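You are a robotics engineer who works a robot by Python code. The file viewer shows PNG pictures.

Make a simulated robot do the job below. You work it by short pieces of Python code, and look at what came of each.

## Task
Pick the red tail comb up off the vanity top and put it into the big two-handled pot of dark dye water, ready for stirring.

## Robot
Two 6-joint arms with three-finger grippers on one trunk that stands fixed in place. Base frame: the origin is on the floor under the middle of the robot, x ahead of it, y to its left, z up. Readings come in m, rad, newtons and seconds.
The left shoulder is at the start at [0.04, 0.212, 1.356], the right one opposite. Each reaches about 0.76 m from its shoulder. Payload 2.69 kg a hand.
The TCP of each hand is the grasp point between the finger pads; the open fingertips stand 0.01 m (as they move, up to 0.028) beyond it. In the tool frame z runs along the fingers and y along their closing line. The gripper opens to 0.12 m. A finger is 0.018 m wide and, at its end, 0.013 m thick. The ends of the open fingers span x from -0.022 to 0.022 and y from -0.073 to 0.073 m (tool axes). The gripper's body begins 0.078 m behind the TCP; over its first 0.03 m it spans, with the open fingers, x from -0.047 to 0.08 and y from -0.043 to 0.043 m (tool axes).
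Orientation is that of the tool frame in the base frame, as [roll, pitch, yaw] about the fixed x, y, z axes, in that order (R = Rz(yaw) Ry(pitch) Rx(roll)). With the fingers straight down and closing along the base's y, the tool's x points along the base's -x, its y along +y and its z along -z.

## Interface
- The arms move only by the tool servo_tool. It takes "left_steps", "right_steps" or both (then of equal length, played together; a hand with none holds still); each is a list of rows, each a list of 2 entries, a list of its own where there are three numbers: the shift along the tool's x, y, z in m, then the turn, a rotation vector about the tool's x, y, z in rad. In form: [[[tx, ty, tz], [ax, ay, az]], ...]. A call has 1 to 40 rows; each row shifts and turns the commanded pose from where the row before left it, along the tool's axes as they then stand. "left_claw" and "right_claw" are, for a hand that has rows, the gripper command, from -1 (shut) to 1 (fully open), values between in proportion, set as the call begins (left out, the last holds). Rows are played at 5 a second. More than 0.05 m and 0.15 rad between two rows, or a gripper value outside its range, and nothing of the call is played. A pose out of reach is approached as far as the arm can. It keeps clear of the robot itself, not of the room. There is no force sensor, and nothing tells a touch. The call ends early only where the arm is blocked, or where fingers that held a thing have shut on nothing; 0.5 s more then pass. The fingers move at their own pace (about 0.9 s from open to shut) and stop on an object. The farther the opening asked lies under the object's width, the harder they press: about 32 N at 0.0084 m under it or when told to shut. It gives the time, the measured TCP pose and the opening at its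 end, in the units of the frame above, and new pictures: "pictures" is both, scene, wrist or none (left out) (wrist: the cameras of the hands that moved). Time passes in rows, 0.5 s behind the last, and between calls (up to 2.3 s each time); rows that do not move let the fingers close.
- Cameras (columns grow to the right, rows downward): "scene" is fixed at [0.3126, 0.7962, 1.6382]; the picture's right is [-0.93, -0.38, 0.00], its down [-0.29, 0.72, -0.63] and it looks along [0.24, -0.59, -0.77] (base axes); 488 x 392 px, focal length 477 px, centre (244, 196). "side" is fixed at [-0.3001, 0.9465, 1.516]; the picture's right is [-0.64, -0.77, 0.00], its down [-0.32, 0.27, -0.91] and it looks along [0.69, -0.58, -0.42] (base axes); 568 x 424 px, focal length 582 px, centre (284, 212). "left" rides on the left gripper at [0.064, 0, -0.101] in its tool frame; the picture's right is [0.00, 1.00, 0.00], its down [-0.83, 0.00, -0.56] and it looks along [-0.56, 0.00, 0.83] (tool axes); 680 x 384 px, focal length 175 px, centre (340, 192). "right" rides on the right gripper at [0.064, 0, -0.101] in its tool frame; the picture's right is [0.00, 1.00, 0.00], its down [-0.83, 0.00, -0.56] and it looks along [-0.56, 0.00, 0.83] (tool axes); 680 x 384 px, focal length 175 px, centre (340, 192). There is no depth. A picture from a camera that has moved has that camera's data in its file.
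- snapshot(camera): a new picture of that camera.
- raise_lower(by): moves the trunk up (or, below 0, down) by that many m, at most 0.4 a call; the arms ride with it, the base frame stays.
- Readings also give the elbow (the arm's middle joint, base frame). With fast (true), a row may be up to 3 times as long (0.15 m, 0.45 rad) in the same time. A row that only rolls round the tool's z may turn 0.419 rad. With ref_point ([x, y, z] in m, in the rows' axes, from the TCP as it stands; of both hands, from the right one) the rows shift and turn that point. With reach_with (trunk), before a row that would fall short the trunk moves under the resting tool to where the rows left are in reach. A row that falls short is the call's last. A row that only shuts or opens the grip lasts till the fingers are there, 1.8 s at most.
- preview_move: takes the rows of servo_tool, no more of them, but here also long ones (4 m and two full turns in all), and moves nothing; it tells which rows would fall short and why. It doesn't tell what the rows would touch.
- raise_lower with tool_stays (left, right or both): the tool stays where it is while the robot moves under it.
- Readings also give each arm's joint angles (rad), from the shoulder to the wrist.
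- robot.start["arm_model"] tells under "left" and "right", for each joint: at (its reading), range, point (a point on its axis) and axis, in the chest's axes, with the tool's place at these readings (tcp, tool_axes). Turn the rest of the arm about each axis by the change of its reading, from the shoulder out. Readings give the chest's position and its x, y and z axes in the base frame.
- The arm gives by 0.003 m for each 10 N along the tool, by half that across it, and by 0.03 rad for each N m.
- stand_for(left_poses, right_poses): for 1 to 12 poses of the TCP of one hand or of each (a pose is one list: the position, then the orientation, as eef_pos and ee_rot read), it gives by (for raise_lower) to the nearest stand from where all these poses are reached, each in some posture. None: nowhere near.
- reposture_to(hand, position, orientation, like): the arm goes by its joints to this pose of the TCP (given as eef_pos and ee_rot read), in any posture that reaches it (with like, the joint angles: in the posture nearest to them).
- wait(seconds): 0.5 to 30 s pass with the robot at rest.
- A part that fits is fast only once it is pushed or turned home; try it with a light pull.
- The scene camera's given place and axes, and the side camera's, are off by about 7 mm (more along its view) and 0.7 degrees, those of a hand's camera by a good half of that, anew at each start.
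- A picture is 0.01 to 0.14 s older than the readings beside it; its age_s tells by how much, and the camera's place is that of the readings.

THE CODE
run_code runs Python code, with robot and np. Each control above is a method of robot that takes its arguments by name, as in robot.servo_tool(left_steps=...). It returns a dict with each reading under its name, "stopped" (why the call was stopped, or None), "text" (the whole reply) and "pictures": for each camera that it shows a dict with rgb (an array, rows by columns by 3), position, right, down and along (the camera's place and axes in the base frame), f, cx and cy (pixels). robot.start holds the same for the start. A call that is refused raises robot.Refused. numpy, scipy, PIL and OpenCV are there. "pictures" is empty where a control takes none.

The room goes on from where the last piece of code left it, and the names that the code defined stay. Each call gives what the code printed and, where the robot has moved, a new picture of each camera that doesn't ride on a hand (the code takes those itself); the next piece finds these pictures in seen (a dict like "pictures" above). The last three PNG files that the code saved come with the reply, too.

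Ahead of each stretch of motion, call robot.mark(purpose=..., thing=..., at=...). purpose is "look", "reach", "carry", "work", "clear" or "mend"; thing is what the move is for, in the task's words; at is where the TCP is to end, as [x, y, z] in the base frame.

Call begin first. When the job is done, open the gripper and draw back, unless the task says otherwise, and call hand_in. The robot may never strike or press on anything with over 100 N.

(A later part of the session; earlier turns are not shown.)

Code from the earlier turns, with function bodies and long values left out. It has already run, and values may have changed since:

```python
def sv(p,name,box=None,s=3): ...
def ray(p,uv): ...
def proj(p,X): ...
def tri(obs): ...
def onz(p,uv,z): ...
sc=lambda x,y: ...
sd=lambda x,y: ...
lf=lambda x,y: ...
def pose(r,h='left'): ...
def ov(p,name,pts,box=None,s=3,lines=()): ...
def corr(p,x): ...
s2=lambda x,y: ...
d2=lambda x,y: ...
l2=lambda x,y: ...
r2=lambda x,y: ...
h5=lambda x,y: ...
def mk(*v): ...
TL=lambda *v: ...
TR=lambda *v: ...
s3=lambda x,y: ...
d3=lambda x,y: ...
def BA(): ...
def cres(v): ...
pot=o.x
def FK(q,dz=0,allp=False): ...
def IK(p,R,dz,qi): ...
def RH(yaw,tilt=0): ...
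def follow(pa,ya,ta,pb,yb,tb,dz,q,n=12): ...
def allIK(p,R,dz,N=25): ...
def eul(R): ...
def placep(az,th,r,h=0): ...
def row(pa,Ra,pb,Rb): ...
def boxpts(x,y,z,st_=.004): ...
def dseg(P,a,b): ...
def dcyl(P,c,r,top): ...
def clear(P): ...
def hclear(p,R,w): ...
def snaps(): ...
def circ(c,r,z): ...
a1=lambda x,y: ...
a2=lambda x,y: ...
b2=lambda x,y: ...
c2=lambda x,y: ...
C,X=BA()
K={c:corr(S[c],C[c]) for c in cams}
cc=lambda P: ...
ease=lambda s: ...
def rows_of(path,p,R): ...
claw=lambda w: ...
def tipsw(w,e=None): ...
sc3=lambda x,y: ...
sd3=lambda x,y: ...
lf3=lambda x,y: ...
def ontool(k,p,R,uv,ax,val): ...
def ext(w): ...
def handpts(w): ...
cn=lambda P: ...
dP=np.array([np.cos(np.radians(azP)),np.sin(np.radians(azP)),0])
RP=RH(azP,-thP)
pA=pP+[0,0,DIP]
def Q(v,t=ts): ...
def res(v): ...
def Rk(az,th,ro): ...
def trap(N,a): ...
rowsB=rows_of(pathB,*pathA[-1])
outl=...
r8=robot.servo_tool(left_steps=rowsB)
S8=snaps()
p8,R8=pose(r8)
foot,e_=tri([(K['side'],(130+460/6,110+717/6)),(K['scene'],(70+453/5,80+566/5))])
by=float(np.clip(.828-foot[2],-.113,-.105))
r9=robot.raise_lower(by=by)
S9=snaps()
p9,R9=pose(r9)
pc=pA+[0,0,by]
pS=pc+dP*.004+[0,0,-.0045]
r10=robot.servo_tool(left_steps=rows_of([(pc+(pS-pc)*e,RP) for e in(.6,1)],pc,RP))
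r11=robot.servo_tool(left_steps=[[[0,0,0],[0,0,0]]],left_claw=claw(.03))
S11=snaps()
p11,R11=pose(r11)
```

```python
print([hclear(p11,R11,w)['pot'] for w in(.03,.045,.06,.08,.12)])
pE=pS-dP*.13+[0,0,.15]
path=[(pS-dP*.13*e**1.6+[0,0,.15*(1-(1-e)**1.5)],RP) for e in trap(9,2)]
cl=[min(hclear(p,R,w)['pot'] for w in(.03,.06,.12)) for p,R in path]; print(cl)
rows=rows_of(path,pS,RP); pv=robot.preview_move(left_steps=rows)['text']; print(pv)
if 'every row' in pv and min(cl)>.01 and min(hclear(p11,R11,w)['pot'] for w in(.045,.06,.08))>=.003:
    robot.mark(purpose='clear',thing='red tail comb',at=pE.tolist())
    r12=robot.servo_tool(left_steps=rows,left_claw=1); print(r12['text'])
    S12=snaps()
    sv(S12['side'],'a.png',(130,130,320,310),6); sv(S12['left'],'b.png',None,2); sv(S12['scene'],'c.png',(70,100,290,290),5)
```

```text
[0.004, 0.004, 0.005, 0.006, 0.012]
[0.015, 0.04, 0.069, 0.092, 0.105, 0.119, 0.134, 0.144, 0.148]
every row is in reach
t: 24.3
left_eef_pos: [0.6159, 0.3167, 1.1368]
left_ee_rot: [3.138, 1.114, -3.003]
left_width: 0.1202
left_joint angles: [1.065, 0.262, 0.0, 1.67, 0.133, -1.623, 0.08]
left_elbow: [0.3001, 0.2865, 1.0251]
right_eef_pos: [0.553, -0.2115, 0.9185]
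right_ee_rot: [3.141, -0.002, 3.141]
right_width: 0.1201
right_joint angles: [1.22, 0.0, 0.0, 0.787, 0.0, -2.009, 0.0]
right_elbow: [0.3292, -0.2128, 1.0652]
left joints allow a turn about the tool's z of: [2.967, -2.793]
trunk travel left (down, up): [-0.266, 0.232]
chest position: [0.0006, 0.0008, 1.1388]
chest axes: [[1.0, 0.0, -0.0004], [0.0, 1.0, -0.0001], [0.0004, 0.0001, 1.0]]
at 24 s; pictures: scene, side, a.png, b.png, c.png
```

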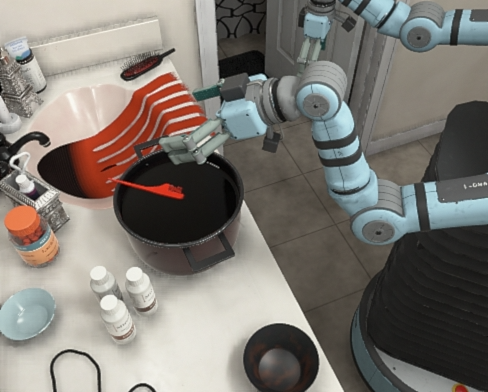

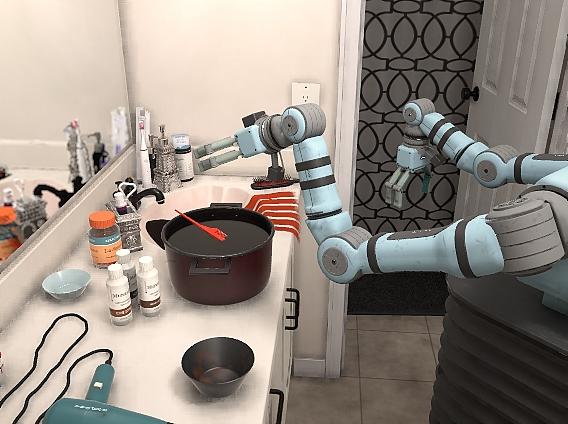

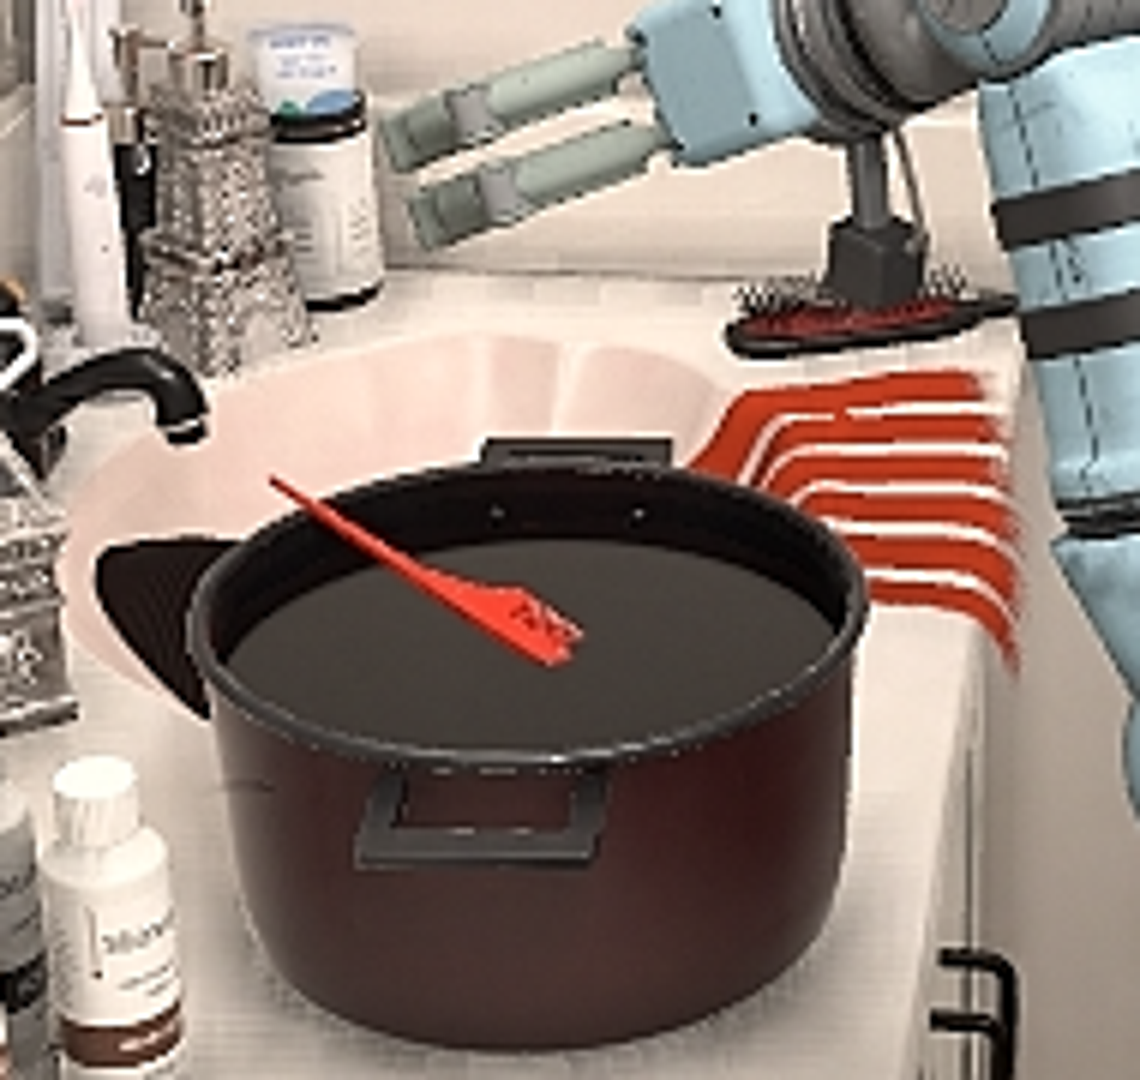

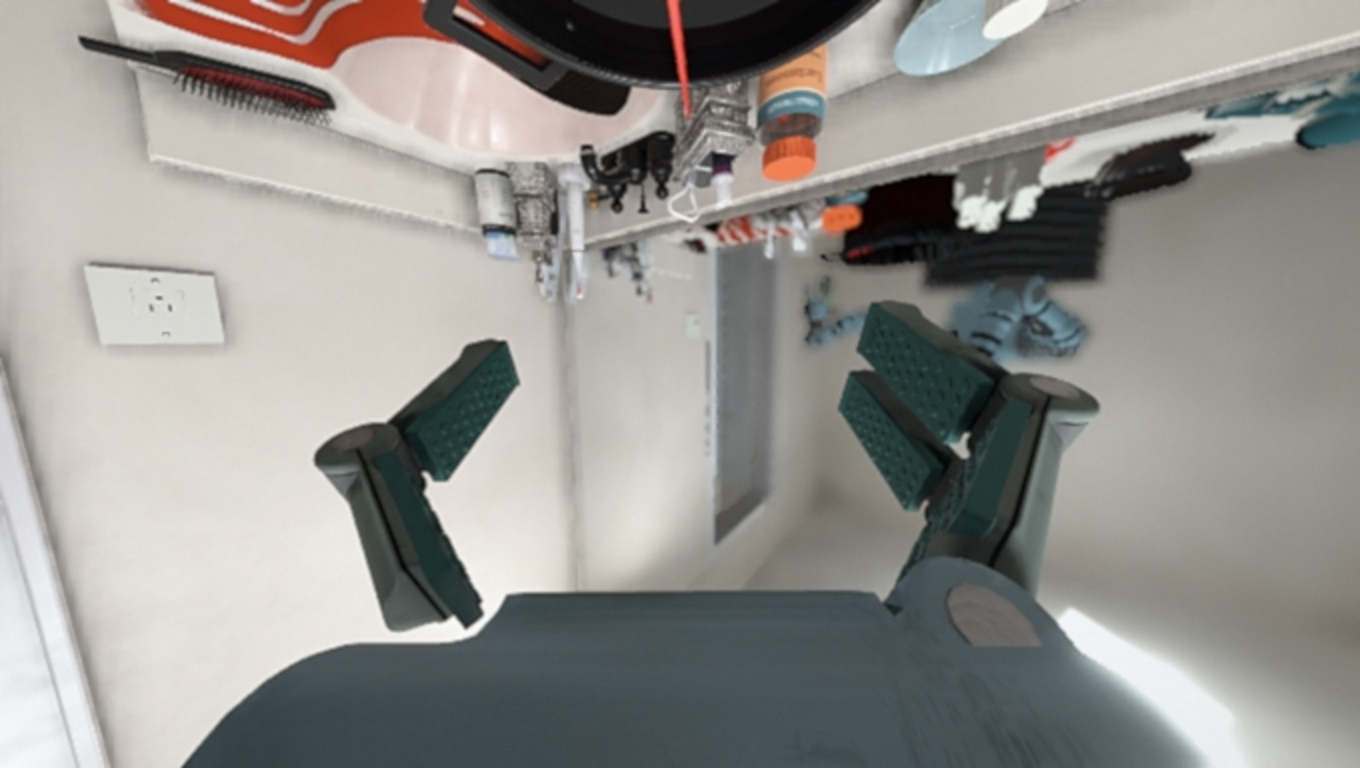

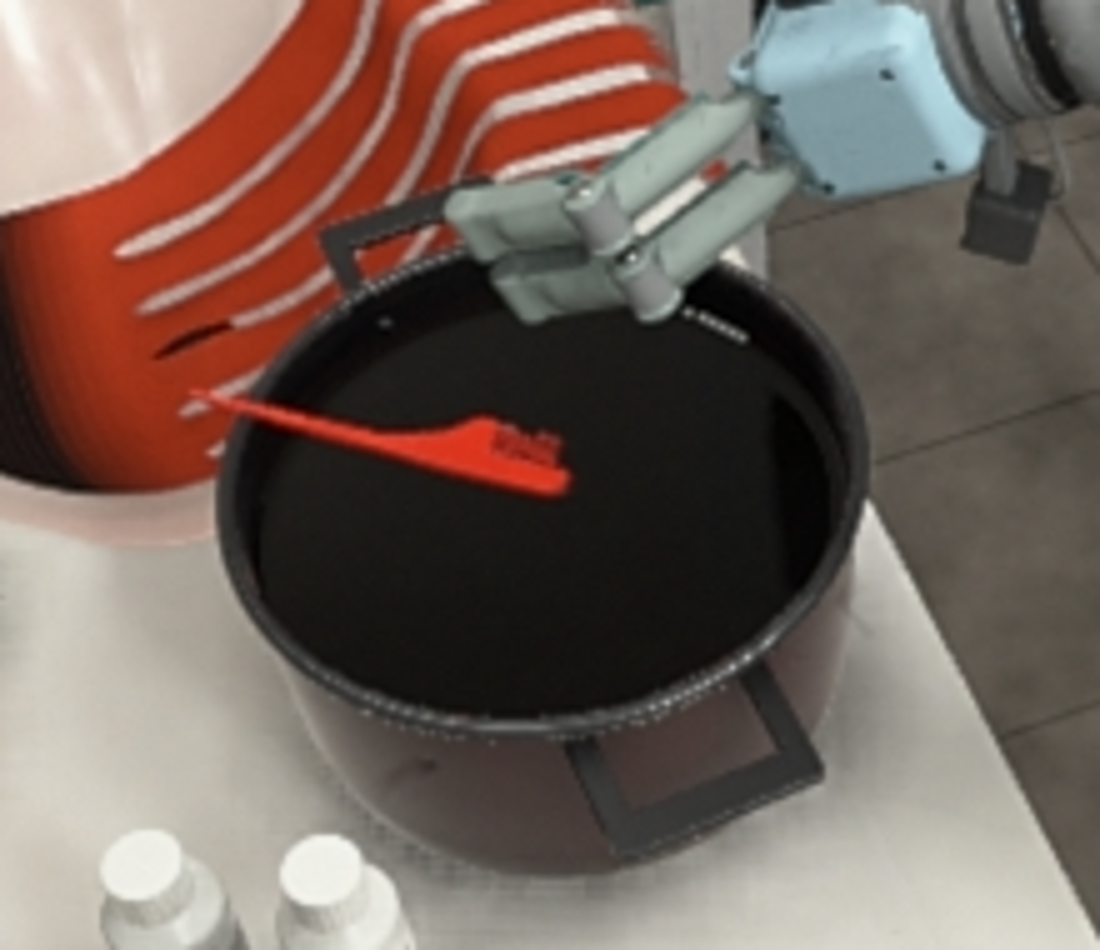

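```python
robot.wait(seconds=3)
S13=snaps(); sv(S13['side'],'a.png',(130,130,320,310),6); sv(S13['scene'],'c.png',(70,100,290,290),5)
```

```text
at 27 s; pictures: scene, side, a.png, c.png
```

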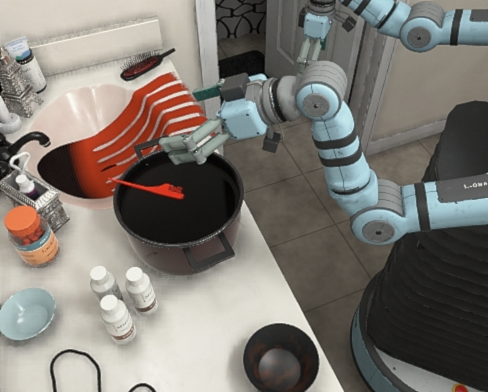

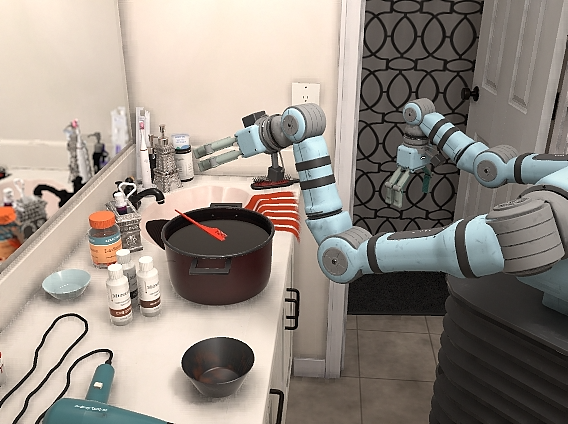

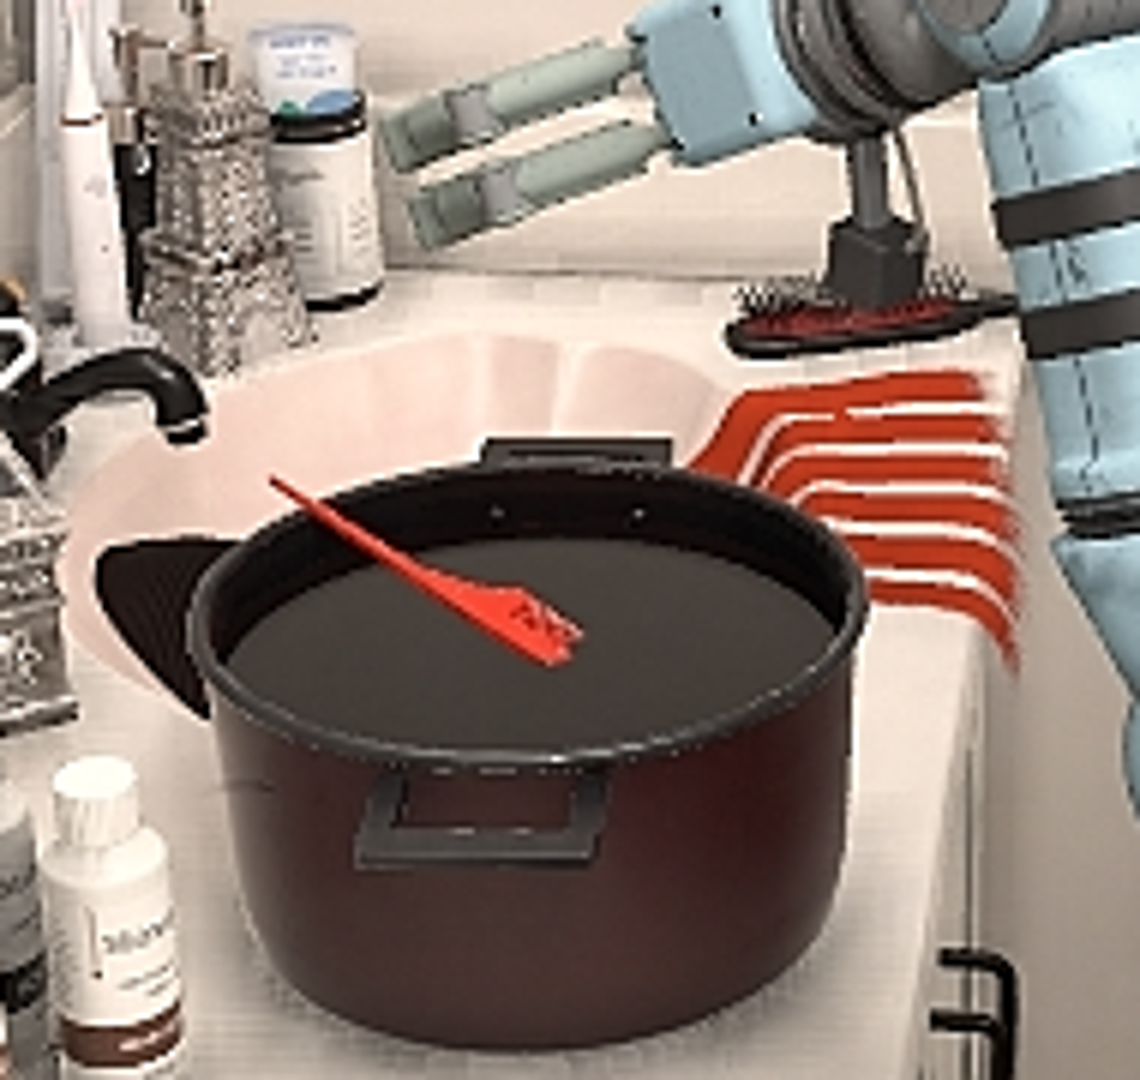

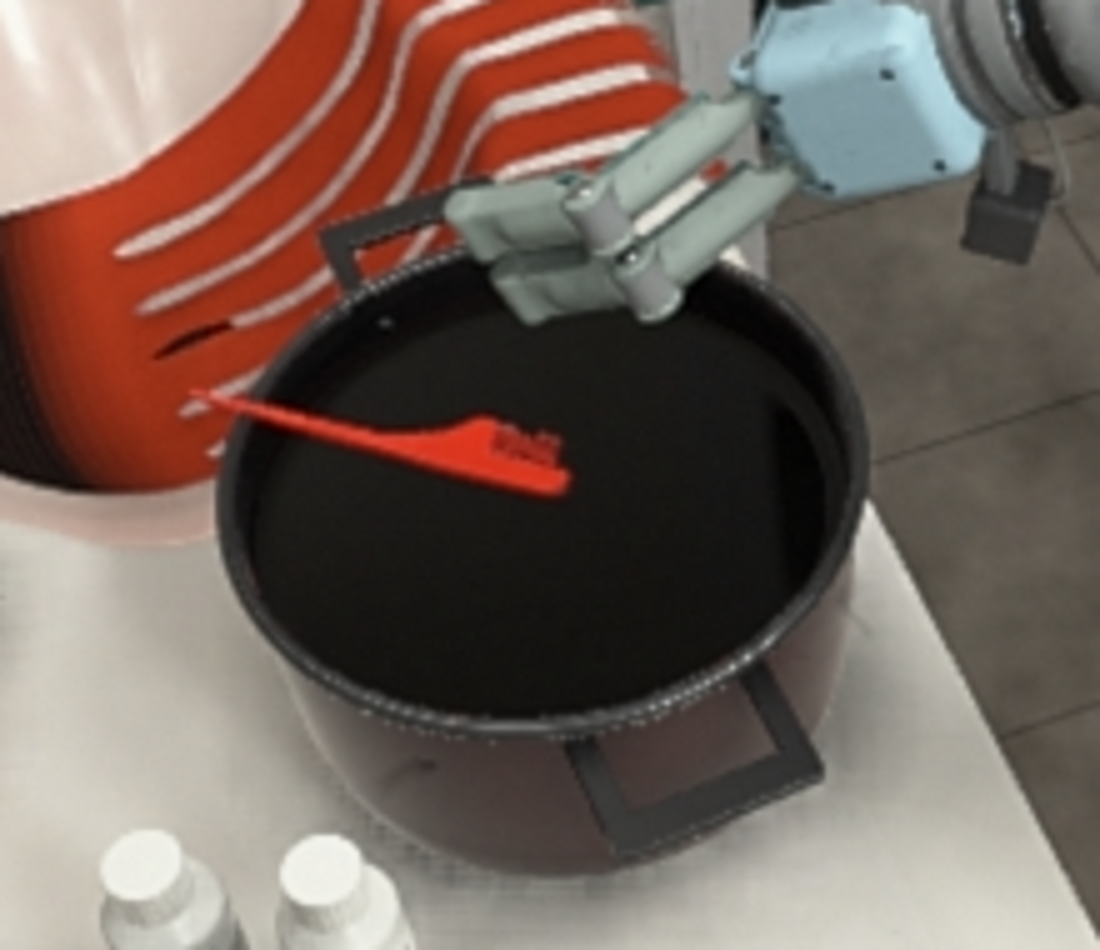

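Request:
hand_in()

```text
Handed in.
```

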